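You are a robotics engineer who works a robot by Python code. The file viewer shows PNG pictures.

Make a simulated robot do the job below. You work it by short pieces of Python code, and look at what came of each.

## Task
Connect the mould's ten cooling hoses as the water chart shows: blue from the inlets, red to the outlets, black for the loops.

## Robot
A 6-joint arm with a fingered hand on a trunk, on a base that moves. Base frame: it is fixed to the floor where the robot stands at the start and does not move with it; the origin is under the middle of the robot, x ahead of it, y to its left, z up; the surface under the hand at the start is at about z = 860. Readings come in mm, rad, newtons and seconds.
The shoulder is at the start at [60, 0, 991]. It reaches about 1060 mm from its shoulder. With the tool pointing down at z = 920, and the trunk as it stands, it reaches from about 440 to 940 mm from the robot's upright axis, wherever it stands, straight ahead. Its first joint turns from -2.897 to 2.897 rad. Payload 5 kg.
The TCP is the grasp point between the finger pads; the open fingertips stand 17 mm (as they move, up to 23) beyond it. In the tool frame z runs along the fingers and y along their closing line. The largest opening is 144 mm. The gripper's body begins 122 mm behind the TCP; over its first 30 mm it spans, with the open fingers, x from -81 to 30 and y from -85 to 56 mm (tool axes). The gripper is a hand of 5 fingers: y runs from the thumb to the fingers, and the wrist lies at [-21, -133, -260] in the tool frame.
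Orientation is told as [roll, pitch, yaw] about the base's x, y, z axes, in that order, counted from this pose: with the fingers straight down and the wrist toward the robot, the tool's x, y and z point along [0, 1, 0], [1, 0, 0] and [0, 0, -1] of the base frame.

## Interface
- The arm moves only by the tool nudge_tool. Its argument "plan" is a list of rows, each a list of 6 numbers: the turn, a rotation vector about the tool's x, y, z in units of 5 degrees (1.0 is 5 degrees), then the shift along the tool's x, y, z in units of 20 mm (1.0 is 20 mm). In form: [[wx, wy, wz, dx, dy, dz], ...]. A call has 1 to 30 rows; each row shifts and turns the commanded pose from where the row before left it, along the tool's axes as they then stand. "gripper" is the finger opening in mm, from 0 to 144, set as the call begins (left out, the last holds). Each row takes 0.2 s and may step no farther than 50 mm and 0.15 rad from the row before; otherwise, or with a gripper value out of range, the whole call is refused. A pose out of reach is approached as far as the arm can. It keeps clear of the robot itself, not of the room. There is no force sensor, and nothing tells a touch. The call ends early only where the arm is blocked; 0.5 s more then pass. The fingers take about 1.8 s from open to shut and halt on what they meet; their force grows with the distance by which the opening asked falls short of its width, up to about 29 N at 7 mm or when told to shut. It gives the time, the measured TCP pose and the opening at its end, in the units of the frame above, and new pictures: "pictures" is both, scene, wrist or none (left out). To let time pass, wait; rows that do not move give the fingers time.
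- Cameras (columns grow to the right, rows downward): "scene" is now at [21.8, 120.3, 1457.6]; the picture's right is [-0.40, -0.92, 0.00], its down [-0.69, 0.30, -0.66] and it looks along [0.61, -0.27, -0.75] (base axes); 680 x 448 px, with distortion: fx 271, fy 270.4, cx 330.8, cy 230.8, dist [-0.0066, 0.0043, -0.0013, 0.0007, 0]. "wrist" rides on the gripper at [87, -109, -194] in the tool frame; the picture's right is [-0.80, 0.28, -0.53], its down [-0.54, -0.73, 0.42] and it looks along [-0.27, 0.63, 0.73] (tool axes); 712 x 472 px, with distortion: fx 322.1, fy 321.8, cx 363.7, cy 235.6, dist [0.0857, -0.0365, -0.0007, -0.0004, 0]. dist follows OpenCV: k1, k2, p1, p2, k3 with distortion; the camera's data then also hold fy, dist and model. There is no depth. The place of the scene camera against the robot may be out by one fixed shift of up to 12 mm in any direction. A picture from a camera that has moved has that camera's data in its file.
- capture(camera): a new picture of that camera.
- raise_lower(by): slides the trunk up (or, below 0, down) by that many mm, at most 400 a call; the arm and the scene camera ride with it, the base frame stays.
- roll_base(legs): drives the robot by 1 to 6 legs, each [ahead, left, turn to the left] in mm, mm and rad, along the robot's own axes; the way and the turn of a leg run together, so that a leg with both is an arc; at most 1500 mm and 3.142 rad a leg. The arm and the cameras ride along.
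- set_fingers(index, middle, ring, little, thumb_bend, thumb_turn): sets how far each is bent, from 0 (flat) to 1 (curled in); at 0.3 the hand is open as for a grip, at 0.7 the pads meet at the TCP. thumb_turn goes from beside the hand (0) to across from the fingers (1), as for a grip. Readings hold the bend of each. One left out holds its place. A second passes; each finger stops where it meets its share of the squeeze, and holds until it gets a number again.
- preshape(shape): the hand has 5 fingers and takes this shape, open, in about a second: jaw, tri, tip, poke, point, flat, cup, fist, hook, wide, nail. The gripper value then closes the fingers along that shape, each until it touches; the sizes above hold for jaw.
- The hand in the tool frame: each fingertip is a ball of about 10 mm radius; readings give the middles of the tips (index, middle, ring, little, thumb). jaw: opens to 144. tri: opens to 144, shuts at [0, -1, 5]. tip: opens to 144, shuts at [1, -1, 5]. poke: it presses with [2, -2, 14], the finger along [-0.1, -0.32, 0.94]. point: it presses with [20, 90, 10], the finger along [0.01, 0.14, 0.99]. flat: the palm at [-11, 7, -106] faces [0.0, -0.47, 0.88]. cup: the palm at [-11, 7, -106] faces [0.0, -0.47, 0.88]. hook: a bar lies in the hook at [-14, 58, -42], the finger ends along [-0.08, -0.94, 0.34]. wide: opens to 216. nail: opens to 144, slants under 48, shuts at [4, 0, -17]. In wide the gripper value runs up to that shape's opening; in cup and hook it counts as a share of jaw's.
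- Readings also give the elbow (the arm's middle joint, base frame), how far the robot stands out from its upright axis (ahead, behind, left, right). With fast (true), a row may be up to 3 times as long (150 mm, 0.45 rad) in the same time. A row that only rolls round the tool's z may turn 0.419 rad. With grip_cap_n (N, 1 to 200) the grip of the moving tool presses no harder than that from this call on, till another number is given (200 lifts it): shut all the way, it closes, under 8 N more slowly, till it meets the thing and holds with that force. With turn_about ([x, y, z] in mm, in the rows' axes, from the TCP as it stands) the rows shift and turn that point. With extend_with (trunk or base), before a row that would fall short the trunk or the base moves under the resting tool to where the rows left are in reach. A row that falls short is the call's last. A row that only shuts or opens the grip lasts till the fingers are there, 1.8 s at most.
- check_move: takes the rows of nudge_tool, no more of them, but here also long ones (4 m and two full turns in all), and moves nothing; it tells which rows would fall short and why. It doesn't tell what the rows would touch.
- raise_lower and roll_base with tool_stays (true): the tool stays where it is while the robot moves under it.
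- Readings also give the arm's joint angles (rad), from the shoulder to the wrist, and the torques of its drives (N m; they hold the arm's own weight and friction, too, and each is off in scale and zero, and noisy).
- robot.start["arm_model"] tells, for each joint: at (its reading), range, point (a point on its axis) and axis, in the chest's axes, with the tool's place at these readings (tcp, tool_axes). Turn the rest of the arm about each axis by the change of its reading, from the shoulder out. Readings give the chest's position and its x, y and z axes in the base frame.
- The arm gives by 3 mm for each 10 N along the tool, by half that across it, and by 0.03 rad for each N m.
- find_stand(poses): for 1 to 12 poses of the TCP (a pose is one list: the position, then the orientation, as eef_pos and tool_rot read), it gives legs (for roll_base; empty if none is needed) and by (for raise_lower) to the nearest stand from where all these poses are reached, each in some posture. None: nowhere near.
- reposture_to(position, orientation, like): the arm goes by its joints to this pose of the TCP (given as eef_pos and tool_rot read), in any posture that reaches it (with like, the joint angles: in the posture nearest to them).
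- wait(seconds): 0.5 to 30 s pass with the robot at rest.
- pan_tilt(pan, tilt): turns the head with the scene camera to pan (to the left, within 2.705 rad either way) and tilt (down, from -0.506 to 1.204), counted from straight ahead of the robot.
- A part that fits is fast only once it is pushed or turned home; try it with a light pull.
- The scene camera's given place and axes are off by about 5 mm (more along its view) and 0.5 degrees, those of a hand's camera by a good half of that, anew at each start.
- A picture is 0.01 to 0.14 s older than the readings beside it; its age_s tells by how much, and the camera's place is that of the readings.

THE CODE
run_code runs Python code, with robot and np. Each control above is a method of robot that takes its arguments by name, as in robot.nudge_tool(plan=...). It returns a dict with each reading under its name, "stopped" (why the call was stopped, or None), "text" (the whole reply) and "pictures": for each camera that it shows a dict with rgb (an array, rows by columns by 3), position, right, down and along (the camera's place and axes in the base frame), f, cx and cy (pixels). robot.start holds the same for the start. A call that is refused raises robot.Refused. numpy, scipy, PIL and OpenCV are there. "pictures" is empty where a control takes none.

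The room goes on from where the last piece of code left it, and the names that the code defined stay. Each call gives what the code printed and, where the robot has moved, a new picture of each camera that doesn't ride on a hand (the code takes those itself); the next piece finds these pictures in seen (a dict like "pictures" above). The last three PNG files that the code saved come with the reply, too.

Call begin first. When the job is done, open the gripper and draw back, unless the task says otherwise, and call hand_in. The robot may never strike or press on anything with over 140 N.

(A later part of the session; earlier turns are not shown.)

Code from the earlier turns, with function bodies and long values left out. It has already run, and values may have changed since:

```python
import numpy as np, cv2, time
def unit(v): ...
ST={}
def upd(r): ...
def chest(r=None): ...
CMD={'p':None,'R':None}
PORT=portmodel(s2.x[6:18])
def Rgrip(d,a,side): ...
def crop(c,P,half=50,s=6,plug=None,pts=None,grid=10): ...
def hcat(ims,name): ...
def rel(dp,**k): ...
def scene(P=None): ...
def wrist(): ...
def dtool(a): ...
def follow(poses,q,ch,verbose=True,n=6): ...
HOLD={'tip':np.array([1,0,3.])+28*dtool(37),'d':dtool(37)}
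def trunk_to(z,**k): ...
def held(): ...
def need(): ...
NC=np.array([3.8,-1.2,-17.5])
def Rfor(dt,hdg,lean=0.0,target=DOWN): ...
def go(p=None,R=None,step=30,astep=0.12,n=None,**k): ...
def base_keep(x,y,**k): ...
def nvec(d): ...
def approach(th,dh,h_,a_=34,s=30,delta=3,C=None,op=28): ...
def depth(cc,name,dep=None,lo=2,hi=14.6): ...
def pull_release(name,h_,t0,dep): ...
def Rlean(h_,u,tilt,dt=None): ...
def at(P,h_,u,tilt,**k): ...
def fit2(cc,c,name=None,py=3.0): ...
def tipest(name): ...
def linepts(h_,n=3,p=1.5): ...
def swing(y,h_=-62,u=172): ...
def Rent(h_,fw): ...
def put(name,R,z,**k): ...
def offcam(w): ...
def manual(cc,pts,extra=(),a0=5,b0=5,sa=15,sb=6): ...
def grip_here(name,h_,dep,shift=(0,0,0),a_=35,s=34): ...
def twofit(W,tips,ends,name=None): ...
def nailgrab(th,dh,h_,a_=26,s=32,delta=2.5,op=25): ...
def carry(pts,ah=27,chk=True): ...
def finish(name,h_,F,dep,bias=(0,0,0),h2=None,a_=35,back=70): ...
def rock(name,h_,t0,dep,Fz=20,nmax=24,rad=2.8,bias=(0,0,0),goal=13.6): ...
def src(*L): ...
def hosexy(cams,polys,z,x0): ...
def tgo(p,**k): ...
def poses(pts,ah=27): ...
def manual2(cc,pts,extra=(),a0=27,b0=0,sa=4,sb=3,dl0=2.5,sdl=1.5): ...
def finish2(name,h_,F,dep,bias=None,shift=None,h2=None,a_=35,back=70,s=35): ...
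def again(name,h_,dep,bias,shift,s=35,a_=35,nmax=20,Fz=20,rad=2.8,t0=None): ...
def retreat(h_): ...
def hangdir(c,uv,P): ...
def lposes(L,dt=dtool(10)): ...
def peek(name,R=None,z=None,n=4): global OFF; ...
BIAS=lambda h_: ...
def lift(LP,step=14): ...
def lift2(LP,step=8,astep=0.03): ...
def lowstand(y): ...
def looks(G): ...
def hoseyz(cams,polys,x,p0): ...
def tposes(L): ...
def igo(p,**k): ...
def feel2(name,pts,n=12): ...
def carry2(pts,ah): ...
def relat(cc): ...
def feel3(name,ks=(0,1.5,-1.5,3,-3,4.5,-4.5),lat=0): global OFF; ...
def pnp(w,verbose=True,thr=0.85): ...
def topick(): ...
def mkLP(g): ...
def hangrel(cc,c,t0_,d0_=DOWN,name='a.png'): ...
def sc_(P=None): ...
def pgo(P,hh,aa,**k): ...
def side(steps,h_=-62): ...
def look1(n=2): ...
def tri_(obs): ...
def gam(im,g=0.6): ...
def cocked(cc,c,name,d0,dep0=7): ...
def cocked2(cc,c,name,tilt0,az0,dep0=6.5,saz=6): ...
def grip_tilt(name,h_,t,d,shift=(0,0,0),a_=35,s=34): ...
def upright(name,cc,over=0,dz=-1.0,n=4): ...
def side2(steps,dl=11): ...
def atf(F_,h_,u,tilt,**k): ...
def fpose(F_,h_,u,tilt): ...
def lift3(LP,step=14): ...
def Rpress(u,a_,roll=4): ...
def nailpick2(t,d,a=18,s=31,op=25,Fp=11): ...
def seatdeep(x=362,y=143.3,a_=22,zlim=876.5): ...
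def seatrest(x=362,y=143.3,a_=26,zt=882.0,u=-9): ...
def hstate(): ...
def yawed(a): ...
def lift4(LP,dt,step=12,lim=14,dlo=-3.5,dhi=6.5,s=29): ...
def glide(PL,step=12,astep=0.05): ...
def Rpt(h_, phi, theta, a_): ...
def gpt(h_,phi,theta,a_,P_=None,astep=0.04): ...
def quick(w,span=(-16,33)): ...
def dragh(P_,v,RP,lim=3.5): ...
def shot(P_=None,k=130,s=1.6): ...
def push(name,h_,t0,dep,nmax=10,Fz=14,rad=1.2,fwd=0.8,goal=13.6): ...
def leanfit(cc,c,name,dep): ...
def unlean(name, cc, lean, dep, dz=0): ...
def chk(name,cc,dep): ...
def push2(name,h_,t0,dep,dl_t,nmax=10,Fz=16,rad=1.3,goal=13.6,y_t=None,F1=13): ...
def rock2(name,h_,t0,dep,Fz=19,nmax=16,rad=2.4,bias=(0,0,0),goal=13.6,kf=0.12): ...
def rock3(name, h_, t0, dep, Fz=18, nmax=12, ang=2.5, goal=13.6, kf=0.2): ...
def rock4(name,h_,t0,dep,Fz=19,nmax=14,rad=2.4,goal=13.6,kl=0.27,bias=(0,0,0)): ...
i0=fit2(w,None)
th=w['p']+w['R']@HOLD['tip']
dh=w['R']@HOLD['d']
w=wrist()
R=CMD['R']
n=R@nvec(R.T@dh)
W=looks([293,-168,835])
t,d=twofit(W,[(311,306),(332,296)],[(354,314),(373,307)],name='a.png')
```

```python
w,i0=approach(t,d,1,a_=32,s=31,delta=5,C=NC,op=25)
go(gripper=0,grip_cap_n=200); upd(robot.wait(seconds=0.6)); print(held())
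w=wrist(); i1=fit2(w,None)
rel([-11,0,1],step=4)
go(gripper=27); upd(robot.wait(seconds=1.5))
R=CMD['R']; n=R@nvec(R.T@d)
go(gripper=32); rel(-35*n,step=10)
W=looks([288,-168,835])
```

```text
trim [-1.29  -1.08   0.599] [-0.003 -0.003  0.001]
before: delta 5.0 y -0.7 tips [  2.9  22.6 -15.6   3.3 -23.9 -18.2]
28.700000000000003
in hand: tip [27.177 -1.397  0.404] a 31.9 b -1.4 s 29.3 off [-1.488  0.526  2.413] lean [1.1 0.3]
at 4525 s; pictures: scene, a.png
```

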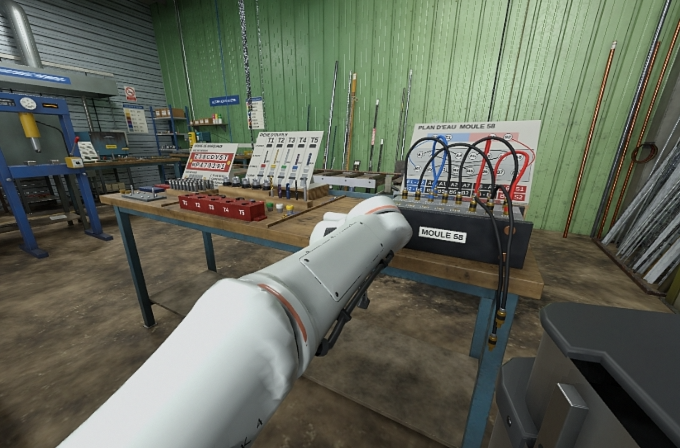

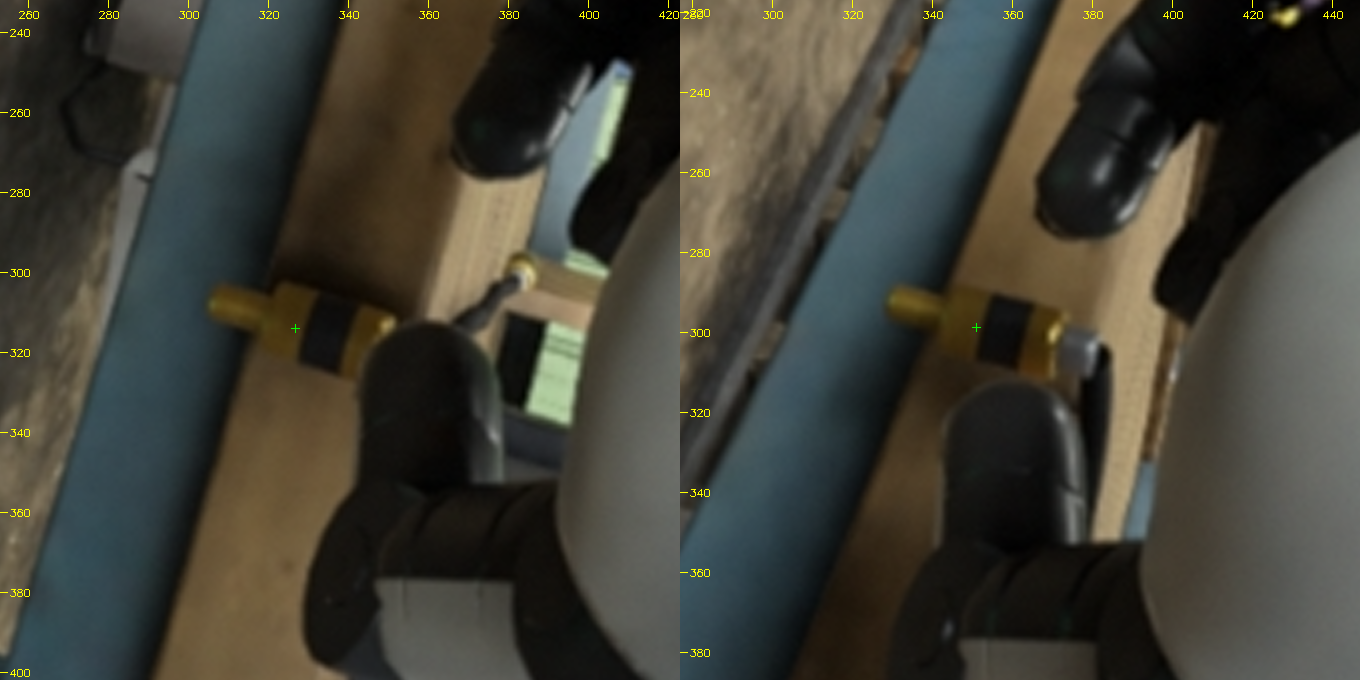

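```python
t,d=twofit(W,[(307,307),(330,292)],[(351,316),(372,303)],name='b.png'); print(t,d)
assert t[0]<294
w,i0=approach(t,d,1,a_=32,s=33,delta=2.0,C=NC,op=25)
go(gripper=0,grip_cap_n=200); upd(robot.wait(seconds=0.7)); print(held())
w=wrist(); i1=fit2(w,None); hcat([i0,i1],'a.png')
```

```text
fit tip [ 287.905 -166.954  814.932] d [ 0.022  0.025 -0.999] rms 0.64 sd [0.333 0.161 0.123 0.009 0.014]
len 39.4 pinch [ 287.2 -167.7  845.9]
[ 287.905 -166.954  814.932] [ 0.022  0.025 -0.999]
trim [-2.022  1.556  0.19 ] [ 0.001  0.004 -0.   ]
before: delta 0.3 y 0.4 tips [  4.4  23.1 -16.2   2.5 -24.  -17.4]
29.7
in hand: tip [29.832 -2.234  0.381] a 31.9 b -1.9 s 31.6 off [-0.742  0.037  1.193] lean [-1.1  0.4]
at 4531 s; pictures: scene, b.png, a.png
```

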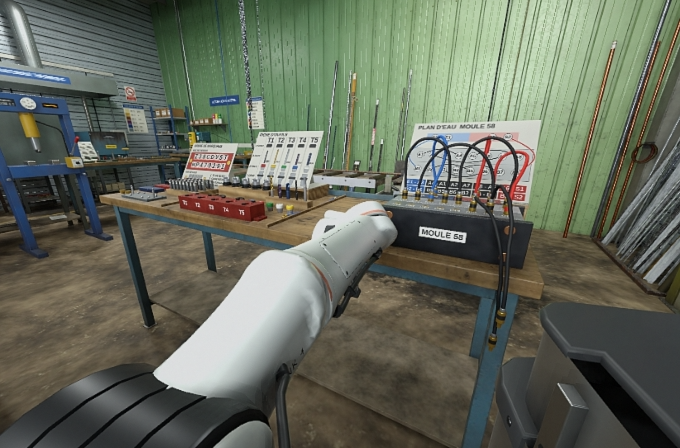

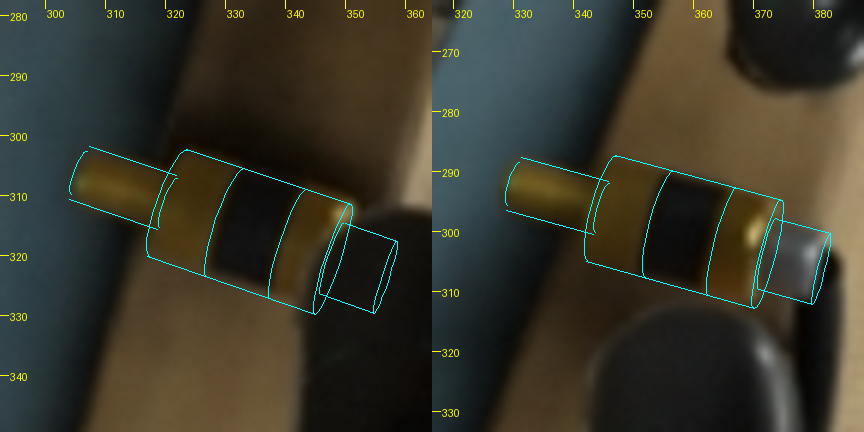

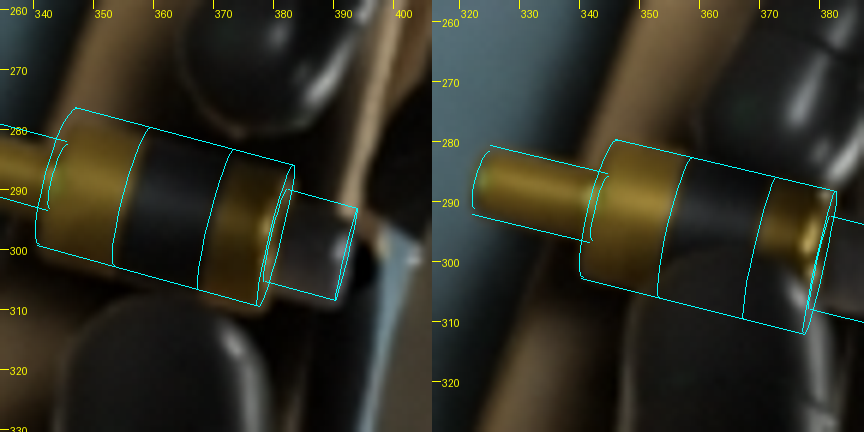

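```python
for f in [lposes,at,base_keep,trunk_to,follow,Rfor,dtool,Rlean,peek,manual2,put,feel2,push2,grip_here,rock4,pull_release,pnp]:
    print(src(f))
rel([0,0,70],step=10); print(held(),ST['p'],ST['r']['robot x, y, heading'])
```

```text
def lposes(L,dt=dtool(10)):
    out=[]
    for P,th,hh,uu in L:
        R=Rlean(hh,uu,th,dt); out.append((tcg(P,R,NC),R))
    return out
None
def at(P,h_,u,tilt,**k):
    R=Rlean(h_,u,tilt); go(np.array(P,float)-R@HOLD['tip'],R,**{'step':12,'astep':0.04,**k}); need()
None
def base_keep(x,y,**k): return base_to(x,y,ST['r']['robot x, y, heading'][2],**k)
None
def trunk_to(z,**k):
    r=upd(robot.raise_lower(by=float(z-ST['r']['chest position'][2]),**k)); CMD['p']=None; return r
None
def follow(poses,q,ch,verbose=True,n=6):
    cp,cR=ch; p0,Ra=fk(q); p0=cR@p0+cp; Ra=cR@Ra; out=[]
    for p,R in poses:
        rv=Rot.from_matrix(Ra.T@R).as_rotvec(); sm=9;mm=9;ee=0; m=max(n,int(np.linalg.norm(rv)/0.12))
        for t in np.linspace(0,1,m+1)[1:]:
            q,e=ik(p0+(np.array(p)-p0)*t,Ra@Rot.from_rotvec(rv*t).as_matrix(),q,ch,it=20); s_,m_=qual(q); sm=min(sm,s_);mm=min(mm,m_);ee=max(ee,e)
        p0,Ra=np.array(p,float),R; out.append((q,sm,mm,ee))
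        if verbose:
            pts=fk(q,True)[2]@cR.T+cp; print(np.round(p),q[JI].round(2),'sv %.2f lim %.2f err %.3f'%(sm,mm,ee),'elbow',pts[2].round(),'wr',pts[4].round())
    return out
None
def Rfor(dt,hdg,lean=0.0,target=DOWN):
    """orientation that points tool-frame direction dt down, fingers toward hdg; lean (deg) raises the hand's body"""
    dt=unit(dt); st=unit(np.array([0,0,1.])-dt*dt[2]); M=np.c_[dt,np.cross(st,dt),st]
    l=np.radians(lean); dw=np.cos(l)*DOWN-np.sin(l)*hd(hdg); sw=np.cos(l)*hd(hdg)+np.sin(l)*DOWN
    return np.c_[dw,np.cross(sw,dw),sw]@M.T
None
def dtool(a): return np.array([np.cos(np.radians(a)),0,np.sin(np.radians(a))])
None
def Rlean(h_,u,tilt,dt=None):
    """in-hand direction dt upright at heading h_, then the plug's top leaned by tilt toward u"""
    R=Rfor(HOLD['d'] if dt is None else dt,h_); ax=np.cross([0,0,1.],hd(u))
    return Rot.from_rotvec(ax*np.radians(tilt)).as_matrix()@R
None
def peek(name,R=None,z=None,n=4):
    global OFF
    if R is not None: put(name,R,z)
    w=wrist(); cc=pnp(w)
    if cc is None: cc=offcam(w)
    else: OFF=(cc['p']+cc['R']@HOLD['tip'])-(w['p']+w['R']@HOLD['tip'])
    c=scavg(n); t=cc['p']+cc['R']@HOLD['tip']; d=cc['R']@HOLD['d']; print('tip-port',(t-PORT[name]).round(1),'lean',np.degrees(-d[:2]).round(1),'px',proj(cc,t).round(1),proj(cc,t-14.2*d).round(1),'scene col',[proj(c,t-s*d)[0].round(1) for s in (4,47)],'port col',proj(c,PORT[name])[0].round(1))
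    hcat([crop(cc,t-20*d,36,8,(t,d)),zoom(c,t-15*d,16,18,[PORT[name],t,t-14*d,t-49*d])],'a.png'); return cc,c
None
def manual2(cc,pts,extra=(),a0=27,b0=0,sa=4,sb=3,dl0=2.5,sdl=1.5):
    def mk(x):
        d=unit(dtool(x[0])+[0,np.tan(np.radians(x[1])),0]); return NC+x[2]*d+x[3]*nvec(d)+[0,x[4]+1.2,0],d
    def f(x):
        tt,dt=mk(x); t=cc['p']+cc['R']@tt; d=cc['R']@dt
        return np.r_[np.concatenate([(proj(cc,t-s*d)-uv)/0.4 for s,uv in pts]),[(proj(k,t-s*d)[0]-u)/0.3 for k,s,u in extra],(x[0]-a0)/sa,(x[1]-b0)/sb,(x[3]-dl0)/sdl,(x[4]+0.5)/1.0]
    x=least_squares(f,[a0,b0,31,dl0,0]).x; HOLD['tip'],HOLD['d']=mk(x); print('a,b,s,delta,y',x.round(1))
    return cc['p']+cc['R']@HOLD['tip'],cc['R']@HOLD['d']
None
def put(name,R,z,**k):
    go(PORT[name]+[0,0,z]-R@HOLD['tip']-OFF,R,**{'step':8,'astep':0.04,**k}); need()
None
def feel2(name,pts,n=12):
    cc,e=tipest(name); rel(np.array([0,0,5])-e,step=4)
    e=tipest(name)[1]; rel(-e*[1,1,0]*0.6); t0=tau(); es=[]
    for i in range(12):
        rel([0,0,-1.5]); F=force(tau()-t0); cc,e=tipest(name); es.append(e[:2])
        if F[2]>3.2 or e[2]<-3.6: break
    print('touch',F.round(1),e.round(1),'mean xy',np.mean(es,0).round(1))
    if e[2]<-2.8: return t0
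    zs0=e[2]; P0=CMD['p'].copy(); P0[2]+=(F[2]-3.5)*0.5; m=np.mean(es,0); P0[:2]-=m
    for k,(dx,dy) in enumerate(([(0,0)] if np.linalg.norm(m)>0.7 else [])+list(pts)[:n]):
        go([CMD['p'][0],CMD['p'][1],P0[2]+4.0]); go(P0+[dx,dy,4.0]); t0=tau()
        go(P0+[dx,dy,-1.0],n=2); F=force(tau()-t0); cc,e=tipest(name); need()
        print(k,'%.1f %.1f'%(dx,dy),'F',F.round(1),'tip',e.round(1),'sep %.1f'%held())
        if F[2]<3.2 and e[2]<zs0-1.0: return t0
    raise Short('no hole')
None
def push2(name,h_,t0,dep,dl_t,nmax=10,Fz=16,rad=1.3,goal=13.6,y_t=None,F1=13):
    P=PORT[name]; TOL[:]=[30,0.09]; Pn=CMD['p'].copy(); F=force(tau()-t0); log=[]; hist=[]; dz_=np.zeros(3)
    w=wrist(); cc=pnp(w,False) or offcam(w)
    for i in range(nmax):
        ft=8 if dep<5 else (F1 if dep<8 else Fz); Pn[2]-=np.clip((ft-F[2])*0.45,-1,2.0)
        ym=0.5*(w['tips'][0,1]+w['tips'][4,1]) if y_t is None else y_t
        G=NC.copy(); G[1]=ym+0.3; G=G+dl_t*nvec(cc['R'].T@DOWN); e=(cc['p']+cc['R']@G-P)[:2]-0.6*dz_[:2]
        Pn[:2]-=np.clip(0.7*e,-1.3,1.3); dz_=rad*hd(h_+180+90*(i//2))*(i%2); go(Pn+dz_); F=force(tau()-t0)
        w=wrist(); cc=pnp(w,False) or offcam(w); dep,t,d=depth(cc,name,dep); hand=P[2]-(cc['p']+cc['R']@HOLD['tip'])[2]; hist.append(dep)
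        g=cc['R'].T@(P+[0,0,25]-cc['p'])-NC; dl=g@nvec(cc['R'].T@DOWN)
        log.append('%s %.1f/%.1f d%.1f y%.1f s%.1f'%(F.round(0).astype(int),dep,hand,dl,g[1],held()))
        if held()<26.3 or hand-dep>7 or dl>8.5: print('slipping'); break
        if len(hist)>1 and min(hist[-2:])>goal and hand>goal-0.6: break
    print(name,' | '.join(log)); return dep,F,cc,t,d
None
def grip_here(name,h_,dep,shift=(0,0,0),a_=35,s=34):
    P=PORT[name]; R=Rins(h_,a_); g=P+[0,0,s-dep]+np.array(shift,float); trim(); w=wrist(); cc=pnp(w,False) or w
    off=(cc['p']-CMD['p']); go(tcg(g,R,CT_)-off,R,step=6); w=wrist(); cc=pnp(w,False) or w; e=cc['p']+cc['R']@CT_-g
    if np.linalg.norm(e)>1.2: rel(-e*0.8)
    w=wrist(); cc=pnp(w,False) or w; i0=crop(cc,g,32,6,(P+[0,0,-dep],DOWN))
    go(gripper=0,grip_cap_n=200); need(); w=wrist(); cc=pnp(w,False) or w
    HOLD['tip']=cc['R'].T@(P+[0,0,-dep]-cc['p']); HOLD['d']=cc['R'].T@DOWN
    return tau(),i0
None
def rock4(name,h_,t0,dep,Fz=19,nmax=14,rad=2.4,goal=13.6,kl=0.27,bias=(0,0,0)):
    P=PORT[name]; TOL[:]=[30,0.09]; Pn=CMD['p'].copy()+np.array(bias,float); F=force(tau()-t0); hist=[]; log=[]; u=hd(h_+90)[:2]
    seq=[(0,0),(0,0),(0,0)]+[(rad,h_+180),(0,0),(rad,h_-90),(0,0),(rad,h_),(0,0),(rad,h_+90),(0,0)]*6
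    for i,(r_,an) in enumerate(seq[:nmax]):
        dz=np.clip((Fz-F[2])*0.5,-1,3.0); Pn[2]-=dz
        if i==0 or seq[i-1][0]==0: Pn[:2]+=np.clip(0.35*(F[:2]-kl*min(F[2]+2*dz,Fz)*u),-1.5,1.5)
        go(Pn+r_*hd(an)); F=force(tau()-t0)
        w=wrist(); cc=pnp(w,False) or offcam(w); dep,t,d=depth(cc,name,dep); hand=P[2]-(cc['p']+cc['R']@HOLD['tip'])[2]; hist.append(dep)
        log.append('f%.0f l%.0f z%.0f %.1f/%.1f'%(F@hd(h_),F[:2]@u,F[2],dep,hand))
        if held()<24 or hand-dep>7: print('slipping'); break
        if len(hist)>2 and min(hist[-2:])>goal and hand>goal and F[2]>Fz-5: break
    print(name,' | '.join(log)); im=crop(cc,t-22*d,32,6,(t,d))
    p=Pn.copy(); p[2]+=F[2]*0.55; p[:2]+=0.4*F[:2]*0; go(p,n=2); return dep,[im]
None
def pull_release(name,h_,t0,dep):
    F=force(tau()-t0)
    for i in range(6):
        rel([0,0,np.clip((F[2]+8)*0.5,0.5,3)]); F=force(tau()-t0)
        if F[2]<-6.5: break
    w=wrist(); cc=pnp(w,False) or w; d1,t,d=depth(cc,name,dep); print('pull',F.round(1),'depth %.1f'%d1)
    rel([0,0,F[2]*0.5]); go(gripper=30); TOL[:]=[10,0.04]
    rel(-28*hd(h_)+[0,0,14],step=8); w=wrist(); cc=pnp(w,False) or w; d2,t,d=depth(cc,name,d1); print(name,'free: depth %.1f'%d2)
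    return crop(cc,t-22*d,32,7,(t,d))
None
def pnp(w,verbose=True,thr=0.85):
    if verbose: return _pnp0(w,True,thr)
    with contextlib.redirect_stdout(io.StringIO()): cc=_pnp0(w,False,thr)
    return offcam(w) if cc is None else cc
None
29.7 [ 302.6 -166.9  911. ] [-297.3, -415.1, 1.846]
at 4533 s; pictures: scene
```

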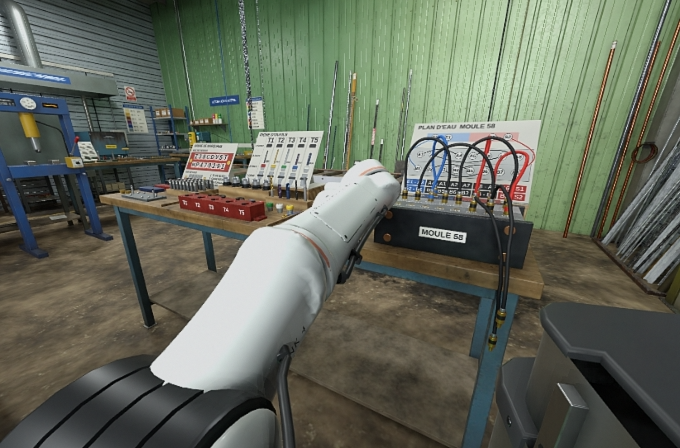

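```python
base_keep(-297,-245); need(); print(ST['p'],held())
trunk_to(760); need(); print(ST['p'],held())
dt=dtool(32)
PL=lposes([([330,10,1100],20,-25,-25)],dt)
follow(PL,np.array(ST['r']['joint angles']),chest())
glide(PL); w=wrist(); fit2(w,None,'a.png')
```

```text
[300.5  10.1 912.1] 29.7
[ 301.4    9.4 1040.1] 29.7
[ 343.    5. 1089.] [ 1.58  0.29  0.81 -0.24  1.37 -1.48] sv 0.29 lim 0.78 err 0.000 elbow [-179. -147. 1086.] wr [ 157.  -55. 1307.]
12 rows, sep 29.7
in hand: tip [30.403 -2.024  0.218] a 28.9 b -2.4 s 31.9 off [-1.263  0.514  2.333] lean [21.2 -7. ]
at 4540 s; pictures: scene, a.png
```

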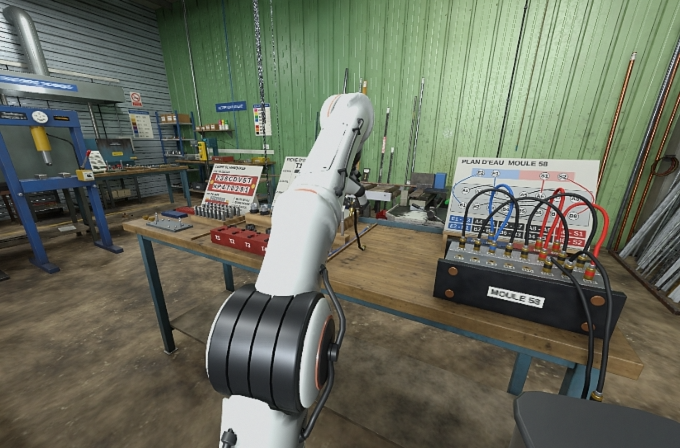

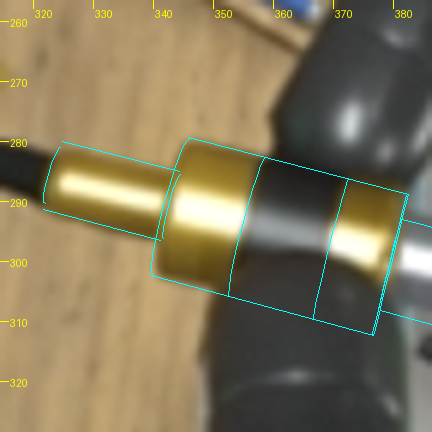

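```python
w0=wrist()
base_keep(-160,-290); need(); print(ST['p'],held())
trunk_to(955); need(); print(ST['p'],held())
w=wrist(); fit2(w,None,'a.png')
from PIL import Image
Image.fromarray(np.hstack([w0['rgb'],w['rgb']])).save('b.png')
PL=lposes([([430,-40,1292],24,-45,-65),([350,-30,1290],26,-65,-100),([275,-25,1290],26,-76,-116)],dt)
o=follow(PL,np.array(ST['r']['joint angles']),chest())
```

```text
[ 479.8  -45.2 1088.7] 29.7
[ 480.8  -45.4 1285.1] 29.7
in hand: tip [30.877 -3.081 -0.643] a 27.7 b -3.5 s 31.9 off [-1.085  0.081  2.078] lean [22.9 -6.9]
[ 441.  -48. 1280.] [ 1.44  0.09  1.12 -0.55  1.15 -0.81] sv 0.32 lim 0.84 err 0.000 elbow [-109. -207. 1302.] wr [ 231.  -63. 1484.]
[ 359.  -41. 1279.] [ 1.16 -0.06  1.35 -1.2   1.34 -0.15] sv 0.43 lim 1.14 err 0.000 elbow [-162. -225. 1309.] wr [ 136.   16. 1461.]
[ 282.  -38. 1279.] [ 0.95 -0.11  1.42 -1.57  1.71 -0.03] sv 0.45 lim 1.14 err 0.000 elbow [-175. -235. 1310.] wr [  69.   65. 1452.]
at 4548 s; pictures: scene, a.png, b.png
```

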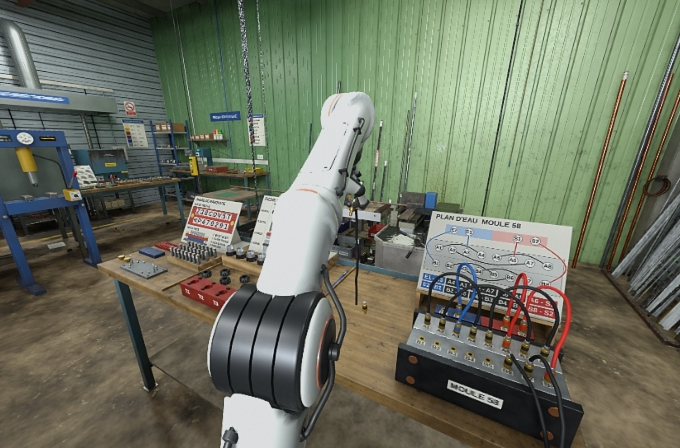

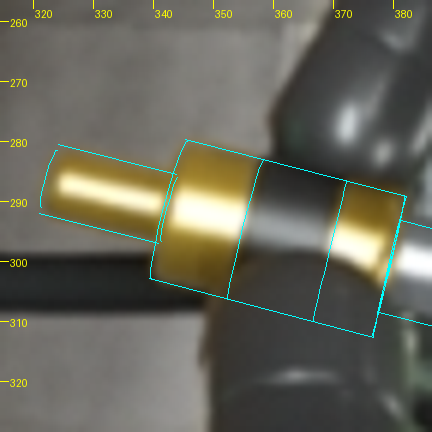

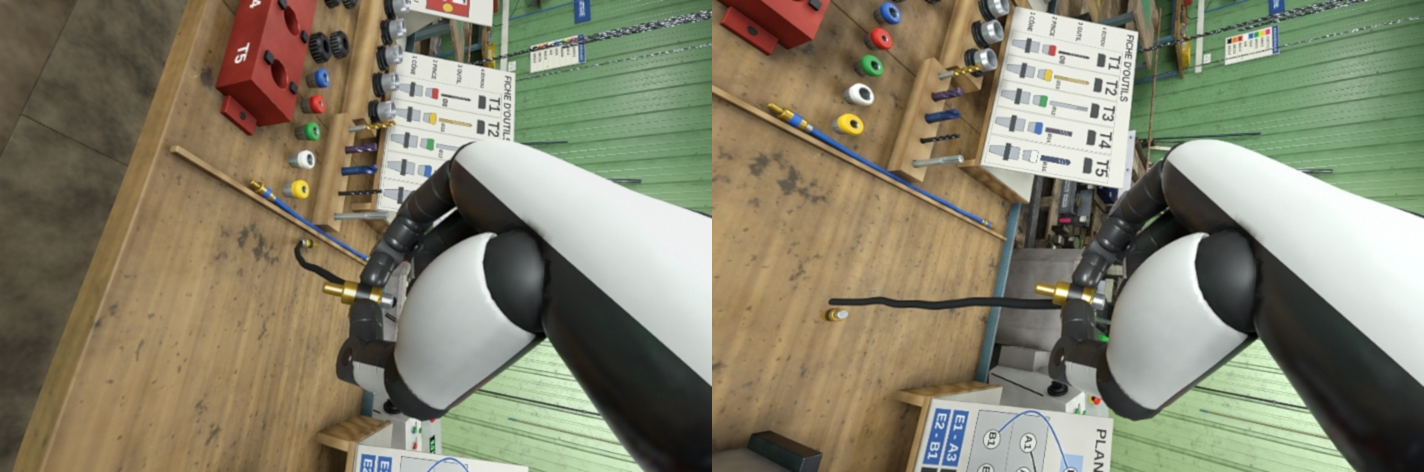

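```python
upd(robot.wait(seconds=2.0)); w=wrist(); c=scene()
a=Image.fromarray(w['rgb'][260:350,90:200]).resize((880,720),Image.BICUBIC)
b=Image.fromarray(c['rgb'][270:330,330:390]).resize((720,720),Image.BICUBIC)
Image.fromarray(np.hstack([np.array(a),np.array(b)])).save('a.png')
```

```text
at 4553 s; pictures: scene, a.png
```

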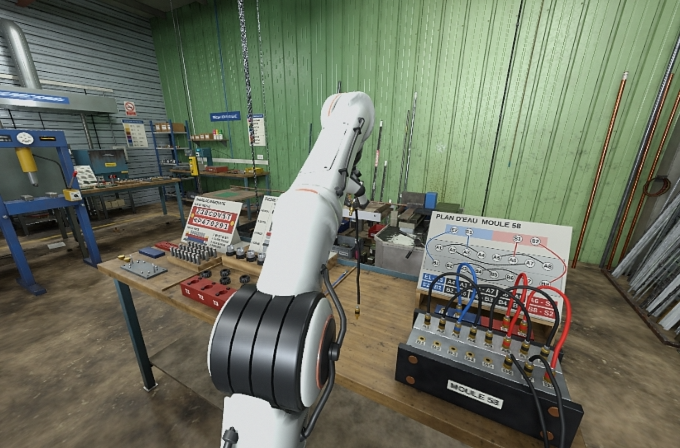

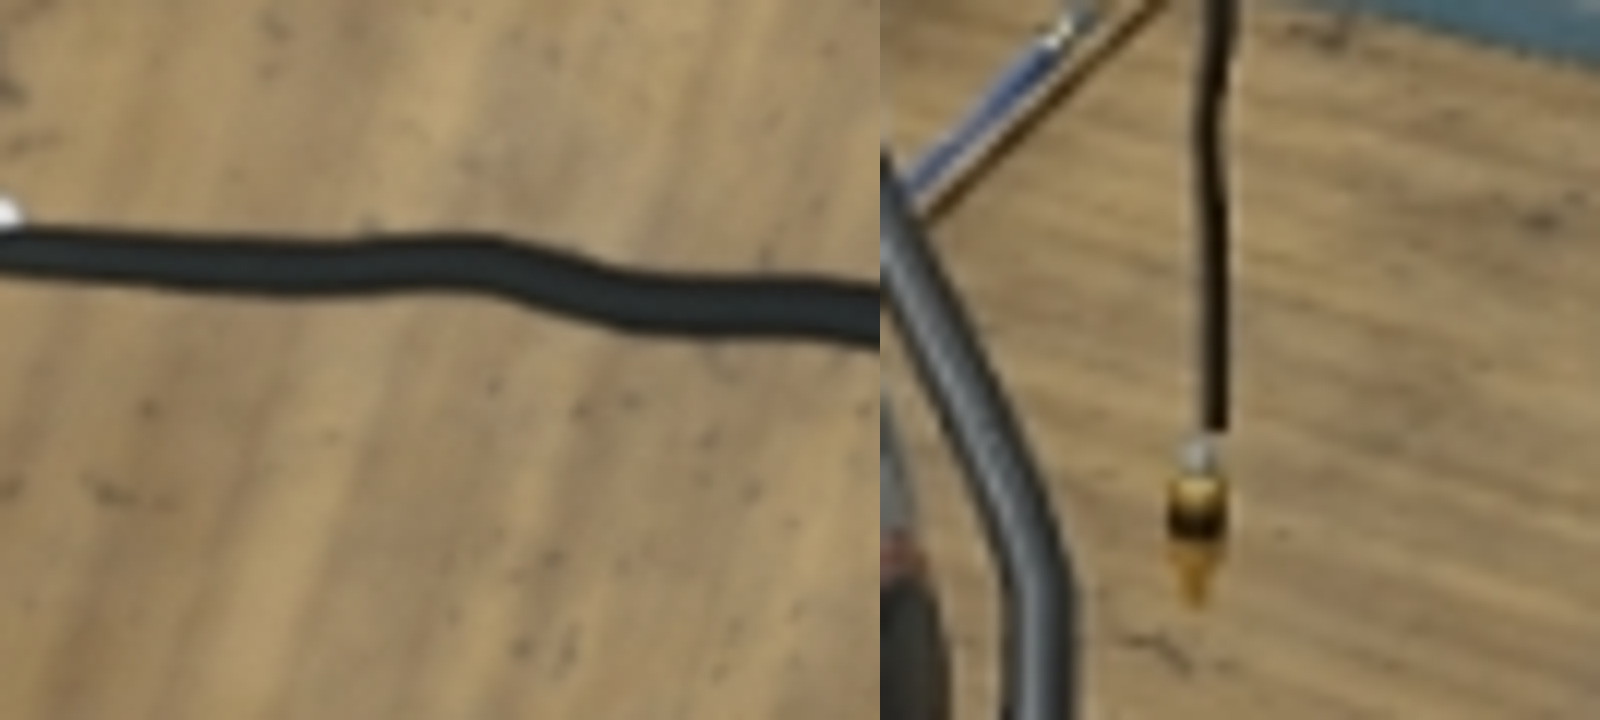

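```python
glide(PL); upd(robot.wait(seconds=1.5)); w=wrist(); fit2(w,None,'a.png'); print(ST['p'])
```

```text
24 rows, sep 29.7
in hand: tip [29.546 -1.856  1.994] a 29.9 b -1.8 s 32.0 off [-2.012  0.36   3.518] lean [ -8.9 -24.2]
[ 281.2  -38.  1280.1]
at 4562 s; pictures: scene, a.png
```

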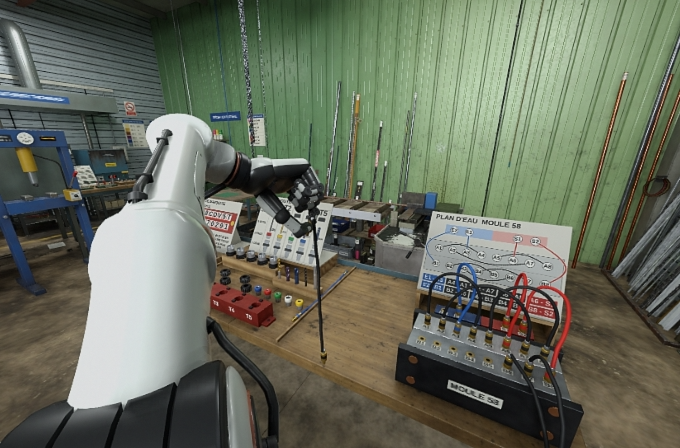

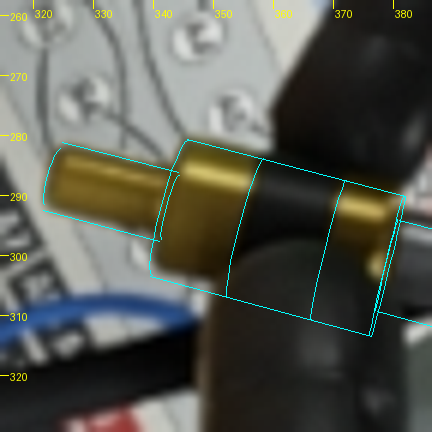

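```python
trunk_to(745); need(); upd(robot.wait(seconds=1.0))
name='B5'; y=PORT[name][1]; print(PORT[name])
base_keep(-175,y-260); need(); upd(robot.wait(seconds=1.0)); print(ST['p'],held(),ST['r']['robot x, y, heading'])
w=wrist(); cc=pnp(w); OFF=(cc['p']+cc['R']@HOLD['tip'])-(w['p']+w['R']@HOLD['tip']); print(OFF)
Image.fromarray(w['rgb']).save('a.png')
```

```text
[ 423.887 -422.592  970.34 ]
[ 266.  -434.9 1070.2] 29.7 [-174.1, -690.7, 1.846]
pnp 5 B1 B2 B3 B4 B5 shift [-0.551 -0.341 -0.02 ] rot [ 0.351  0.065 -0.38 ] rms 0.08
[-0.544 -0.334 -0.012]
at 4573 s; pictures: scene, a.png
```

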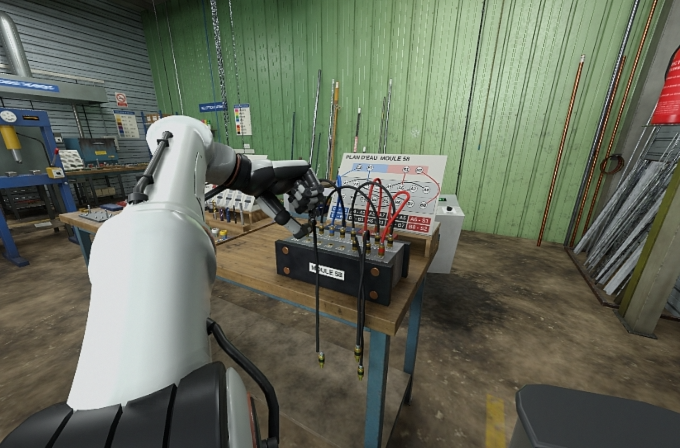

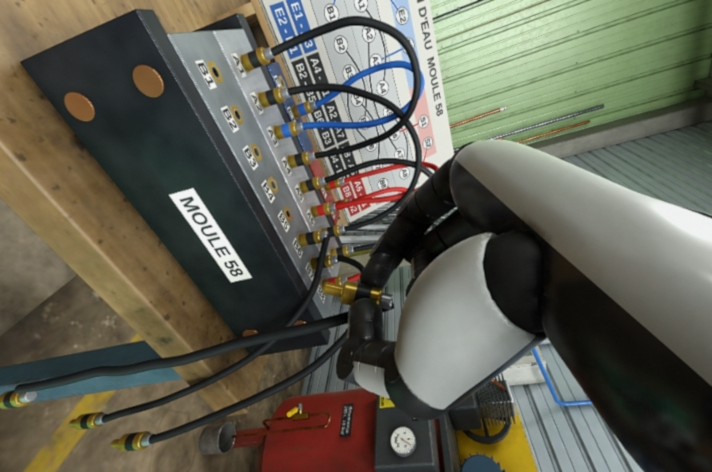

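```python
PL=lposes([([335,y+9,1075],24,-77,-130),([395,y+6,1055],16,-78,-150),([418,y+2,1030],6,-78,-165)],dtool(30))
o=follow(PL,np.array(ST['r']['joint angles']),chest())
glide(PL); upd(robot.wait(seconds=1.0))
w=wrist(); cc=pnp(w); i0=fit2(cc,None,'b.png')
h=-78
cc,c=peek(name,Rlean(h,-165,0),9)
```

```text
[ 342. -428. 1066.] [ 1.03  0.07  1.32 -1.66  1.64  0.01] sv 0.46 lim 1.14 err 0.000 elbow [-146. -586. 1097.] wr [ 124. -296. 1211.]
[ 401. -432. 1049.] [ 1.09  0.25  1.18 -1.73  1.64 -0.1 ] sv 0.44 lim 1.13 err 0.000 elbow [ -98. -546. 1080.] wr [ 193. -269. 1175.]
[ 423. -437. 1025.] [ 1.12  0.37  1.06 -1.7   1.68 -0.3 ] sv 0.39 lim 1.02 err 0.000 elbow [ -66. -524. 1062.] wr [ 234. -258. 1160.]
17 rows, sep 30.1
pnp 4 B2 B3 B4 B5 shift [ 0.313  0.054 -0.011] rot [ 0.522 -0.031  0.05 ] rms 0.18
in hand: tip [ 42.198 -15.444 -24.168] a 5.5 b -9.5 s 39.4 off [ -0.31   -7.739 -10.368] lean [  9.2 -22.7]
pnp: too few []
tip-port [0.9 2.5 7.6] lean [-0.2 -0.5] px [316.7 281.9] [338.2 289.4] scene col [np.float64(341.5), np.float64(341.8)] port col 342.1
at 4585 s; pictures: scene, b.png, a.png
```

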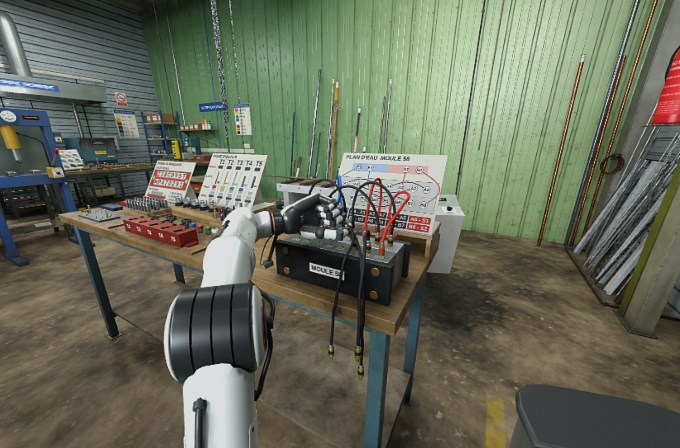

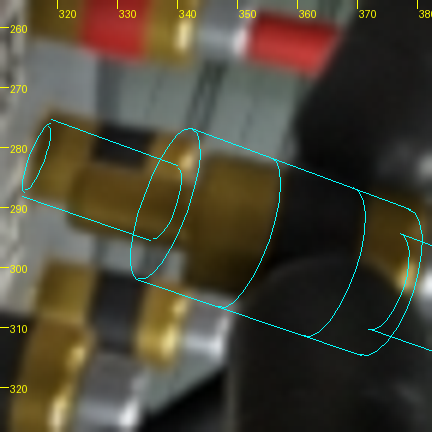

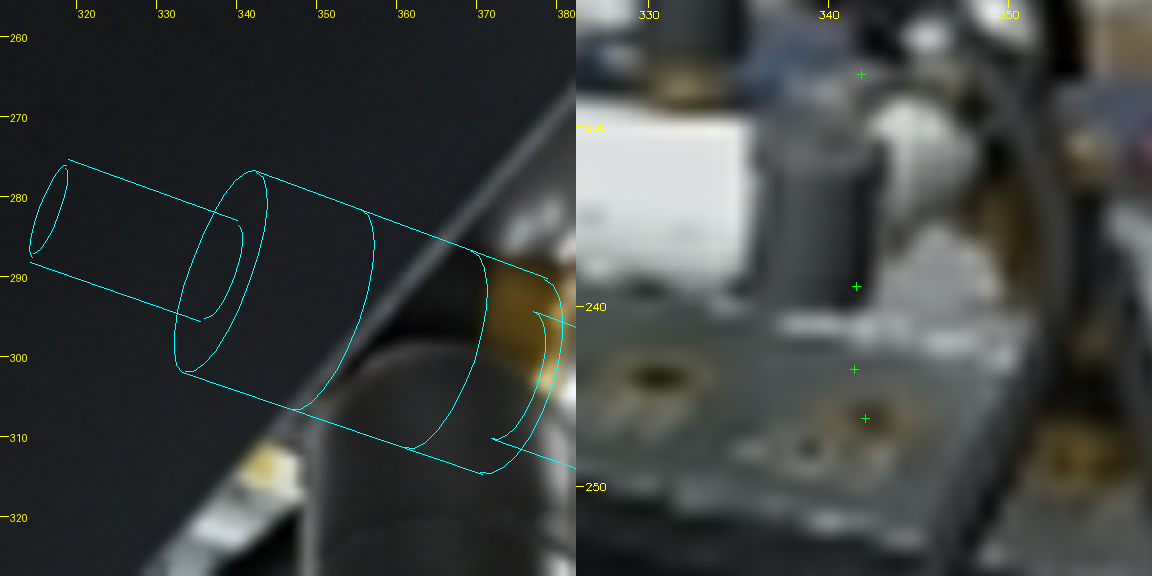

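```python
print(ST['p'],ST['e'],ST['er'],held(),ST['r'].get('stopped'))
w0=wrist(); print('cam',w0['position'])
go(PL[-1][0],PL[-1][1],step=8,astep=0.04); need()
HOLD['tip']=np.array([29.9,-1.9,1.3]); HOLD['d']=unit(dtool(30)+[0,-0.035,0])
w=wrist(); cc=pnp(w); t=cc['p']+cc['R']@HOLD['tip']; d=cc['R']@HOLD['d']
crop(cc,t-20*d,36,8,(t,d)); hcat([crop(cc,t-20*d,36,8,(t,d))],'a.png')
Image.fromarray(np.hstack([w0['rgb'],w['rgb']])).save('b.png')
```

```text
[ 439.7 -445.7 1018.9] [ 1.348  2.436 -2.163] [ 0.01  -0.001  0.006] 30.099999999999998 None
cam [ 306.506 -267.809  936.257]
pnp 4 B2 B3 B4 B5 shift [-0.503 -0.685 -0.539] rot [ 0.493  0.096 -0.201] rms 0.18
at 4588 s; pictures: scene, a.png, b.png
```

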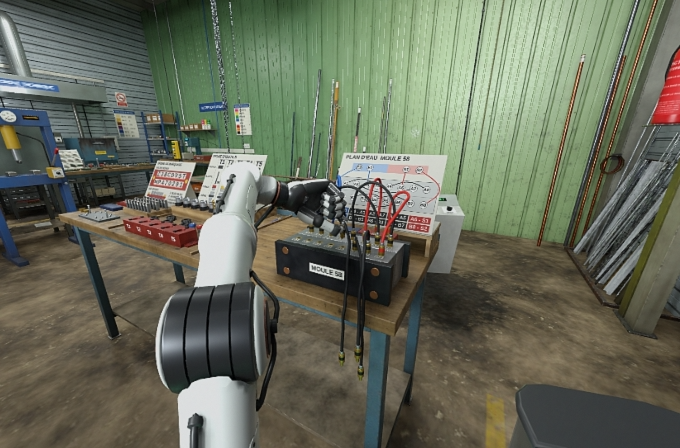

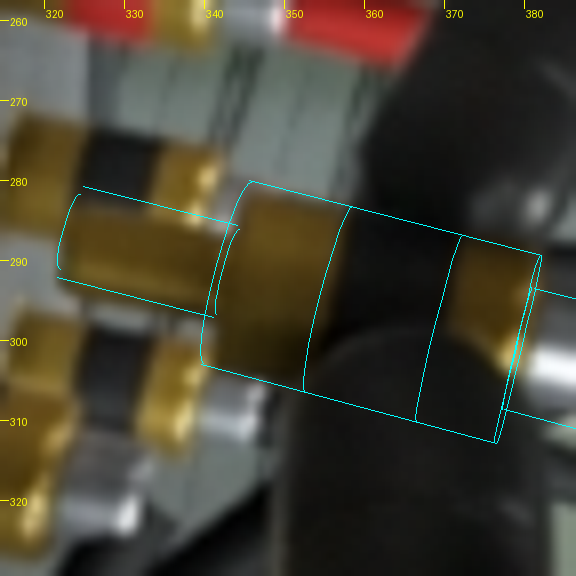

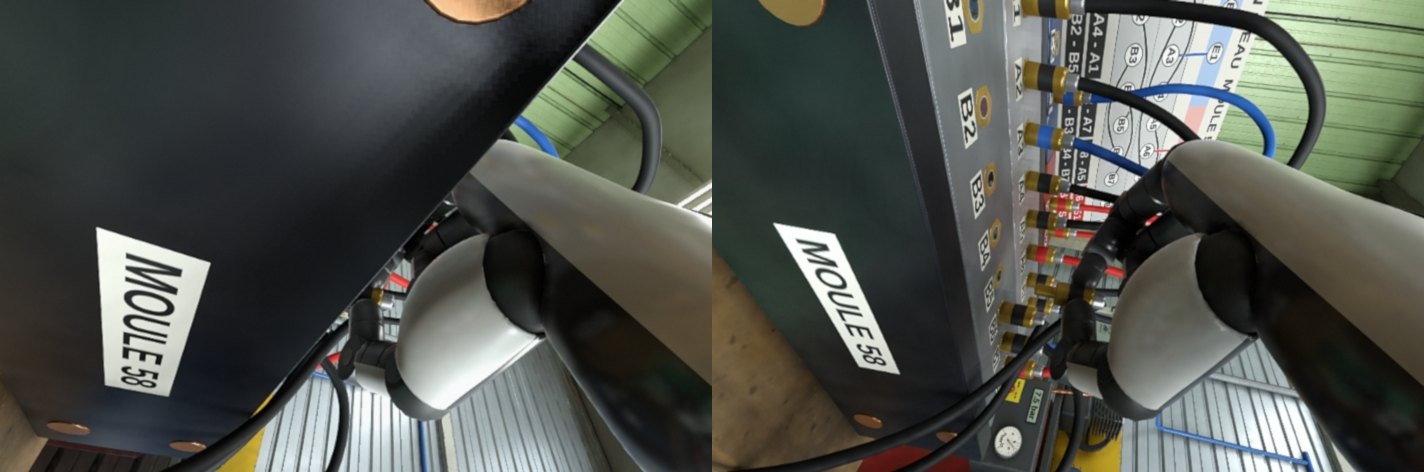

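```python
OFF=(cc['p']+cc['R']@HOLD['tip'])-(w['p']+w['R']@HOLD['tip']); print(OFF)
cc,c=peek(name,Rlean(h,-165,0),9)
```

```text
[-0.503 -0.671 -0.532]
pnp 4 B2 B3 B4 B5 shift [-0.259 -0.514 -1.067] rot [0.32  0.152 0.713] rms 0.35
tip-port [0.8 0.8 9.9] lean [-0.2 -0.2] px [323.3 286.4] [343.  291.5] scene col [np.float64(341.9), np.float64(342.2)] port col 342.0
at 4591 s; pictures: scene, a.png
```

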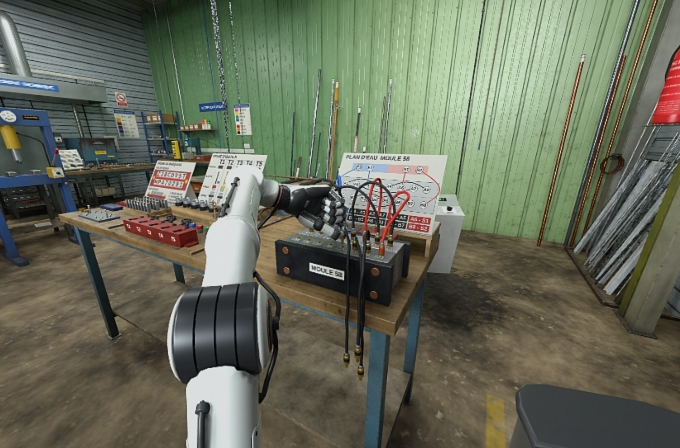

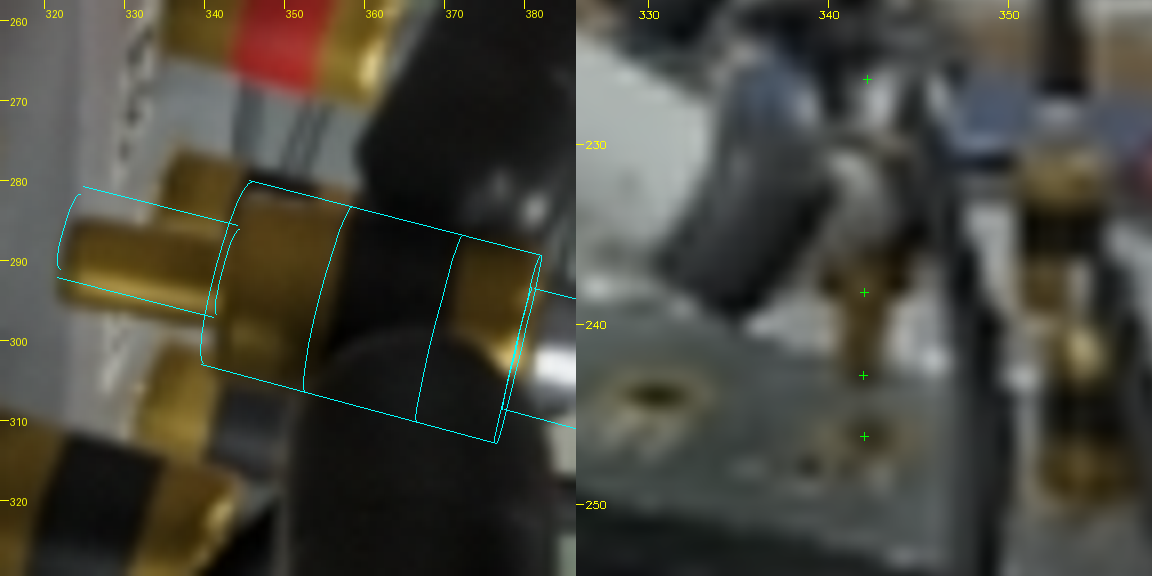

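```python
t,d=manual2(cc,[(0,(323.2,289.8)),(14.2,(343,293.3))],[(c,4,341.75),(c,47,342.5)],a0=30,b0=-3,dl0=2.5)
print(t-PORT[name],np.degrees(-d[:2]))
cc,c=peek(name,Rlean(h,-165,0),6)
```

```text
a,b,s,delta,y [30.1 -6.4 31.5  3.5 -0.9]
[-1.415  0.078 10.414] [4.076 0.734]
pnp 3 B1 B2 B3 shift [-0.52  -0.942 -0.838] rot [ 0.139  0.119 -0.749] rms 0.30
tip-port [0.8 0.2 6.1] lean [-0.  -0.4] px [323.  289.6] [343.2 293.4] scene col [np.float64(342.1), np.float64(342.4)] port col 342.0
at 4595 s; pictures: scene, a.png
```

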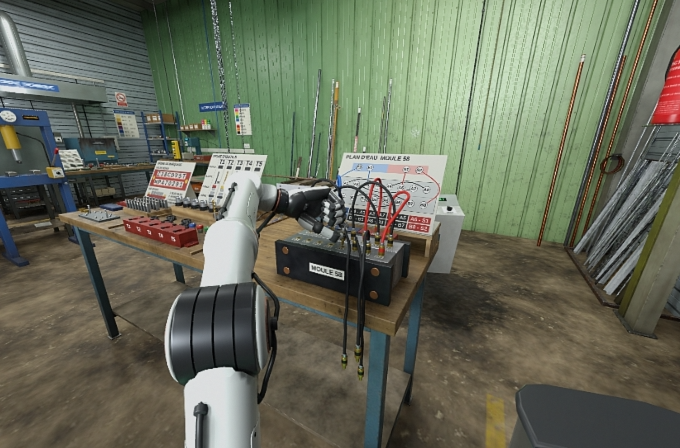

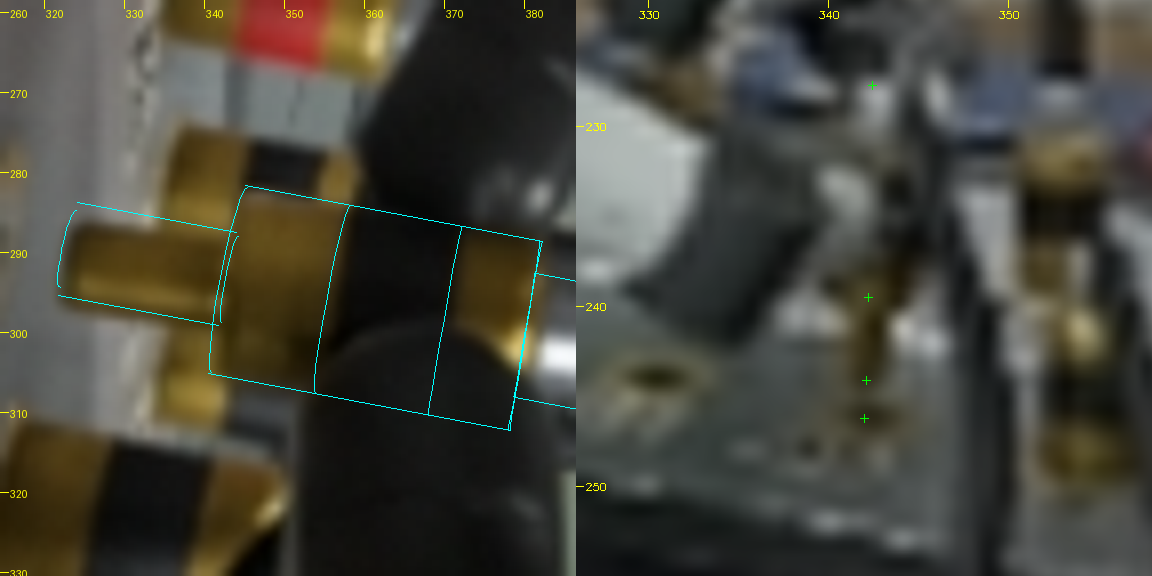

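```python
t,d=manual2(cc,[(0,(323.2,291.5)),(14.2,(343,294.2))],[(c,4,341.95),(c,47,342.7)],a0=30,b0=-7,dl0=3)
print(t-PORT[name],np.degrees(-d[:2]))
cc,c=peek(name,Rlean(h,-165,0),5)
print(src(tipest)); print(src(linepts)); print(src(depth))
```

```text
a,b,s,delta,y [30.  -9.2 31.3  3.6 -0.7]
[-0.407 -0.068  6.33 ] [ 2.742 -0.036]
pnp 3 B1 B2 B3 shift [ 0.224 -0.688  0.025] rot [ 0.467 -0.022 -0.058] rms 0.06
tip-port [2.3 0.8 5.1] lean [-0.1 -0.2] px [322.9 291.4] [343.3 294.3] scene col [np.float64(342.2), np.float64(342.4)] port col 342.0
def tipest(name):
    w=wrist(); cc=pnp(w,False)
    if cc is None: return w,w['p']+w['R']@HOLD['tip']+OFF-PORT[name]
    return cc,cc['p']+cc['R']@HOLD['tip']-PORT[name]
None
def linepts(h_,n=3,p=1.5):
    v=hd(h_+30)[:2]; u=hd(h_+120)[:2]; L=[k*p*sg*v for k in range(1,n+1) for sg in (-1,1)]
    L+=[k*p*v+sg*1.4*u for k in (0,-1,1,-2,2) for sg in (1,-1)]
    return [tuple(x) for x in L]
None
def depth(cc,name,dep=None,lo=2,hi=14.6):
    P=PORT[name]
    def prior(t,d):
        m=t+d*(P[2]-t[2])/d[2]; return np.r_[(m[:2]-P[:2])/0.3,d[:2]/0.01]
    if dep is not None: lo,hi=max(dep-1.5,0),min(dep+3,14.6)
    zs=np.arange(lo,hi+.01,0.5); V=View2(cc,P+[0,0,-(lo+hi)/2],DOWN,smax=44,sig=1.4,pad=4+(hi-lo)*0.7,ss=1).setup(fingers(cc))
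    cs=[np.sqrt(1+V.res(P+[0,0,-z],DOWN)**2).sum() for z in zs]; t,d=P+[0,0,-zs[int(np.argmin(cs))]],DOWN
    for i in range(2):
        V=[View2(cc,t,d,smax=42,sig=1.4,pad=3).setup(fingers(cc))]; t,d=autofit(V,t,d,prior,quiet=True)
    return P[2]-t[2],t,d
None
at 4597 s; pictures: scene, a.png
```

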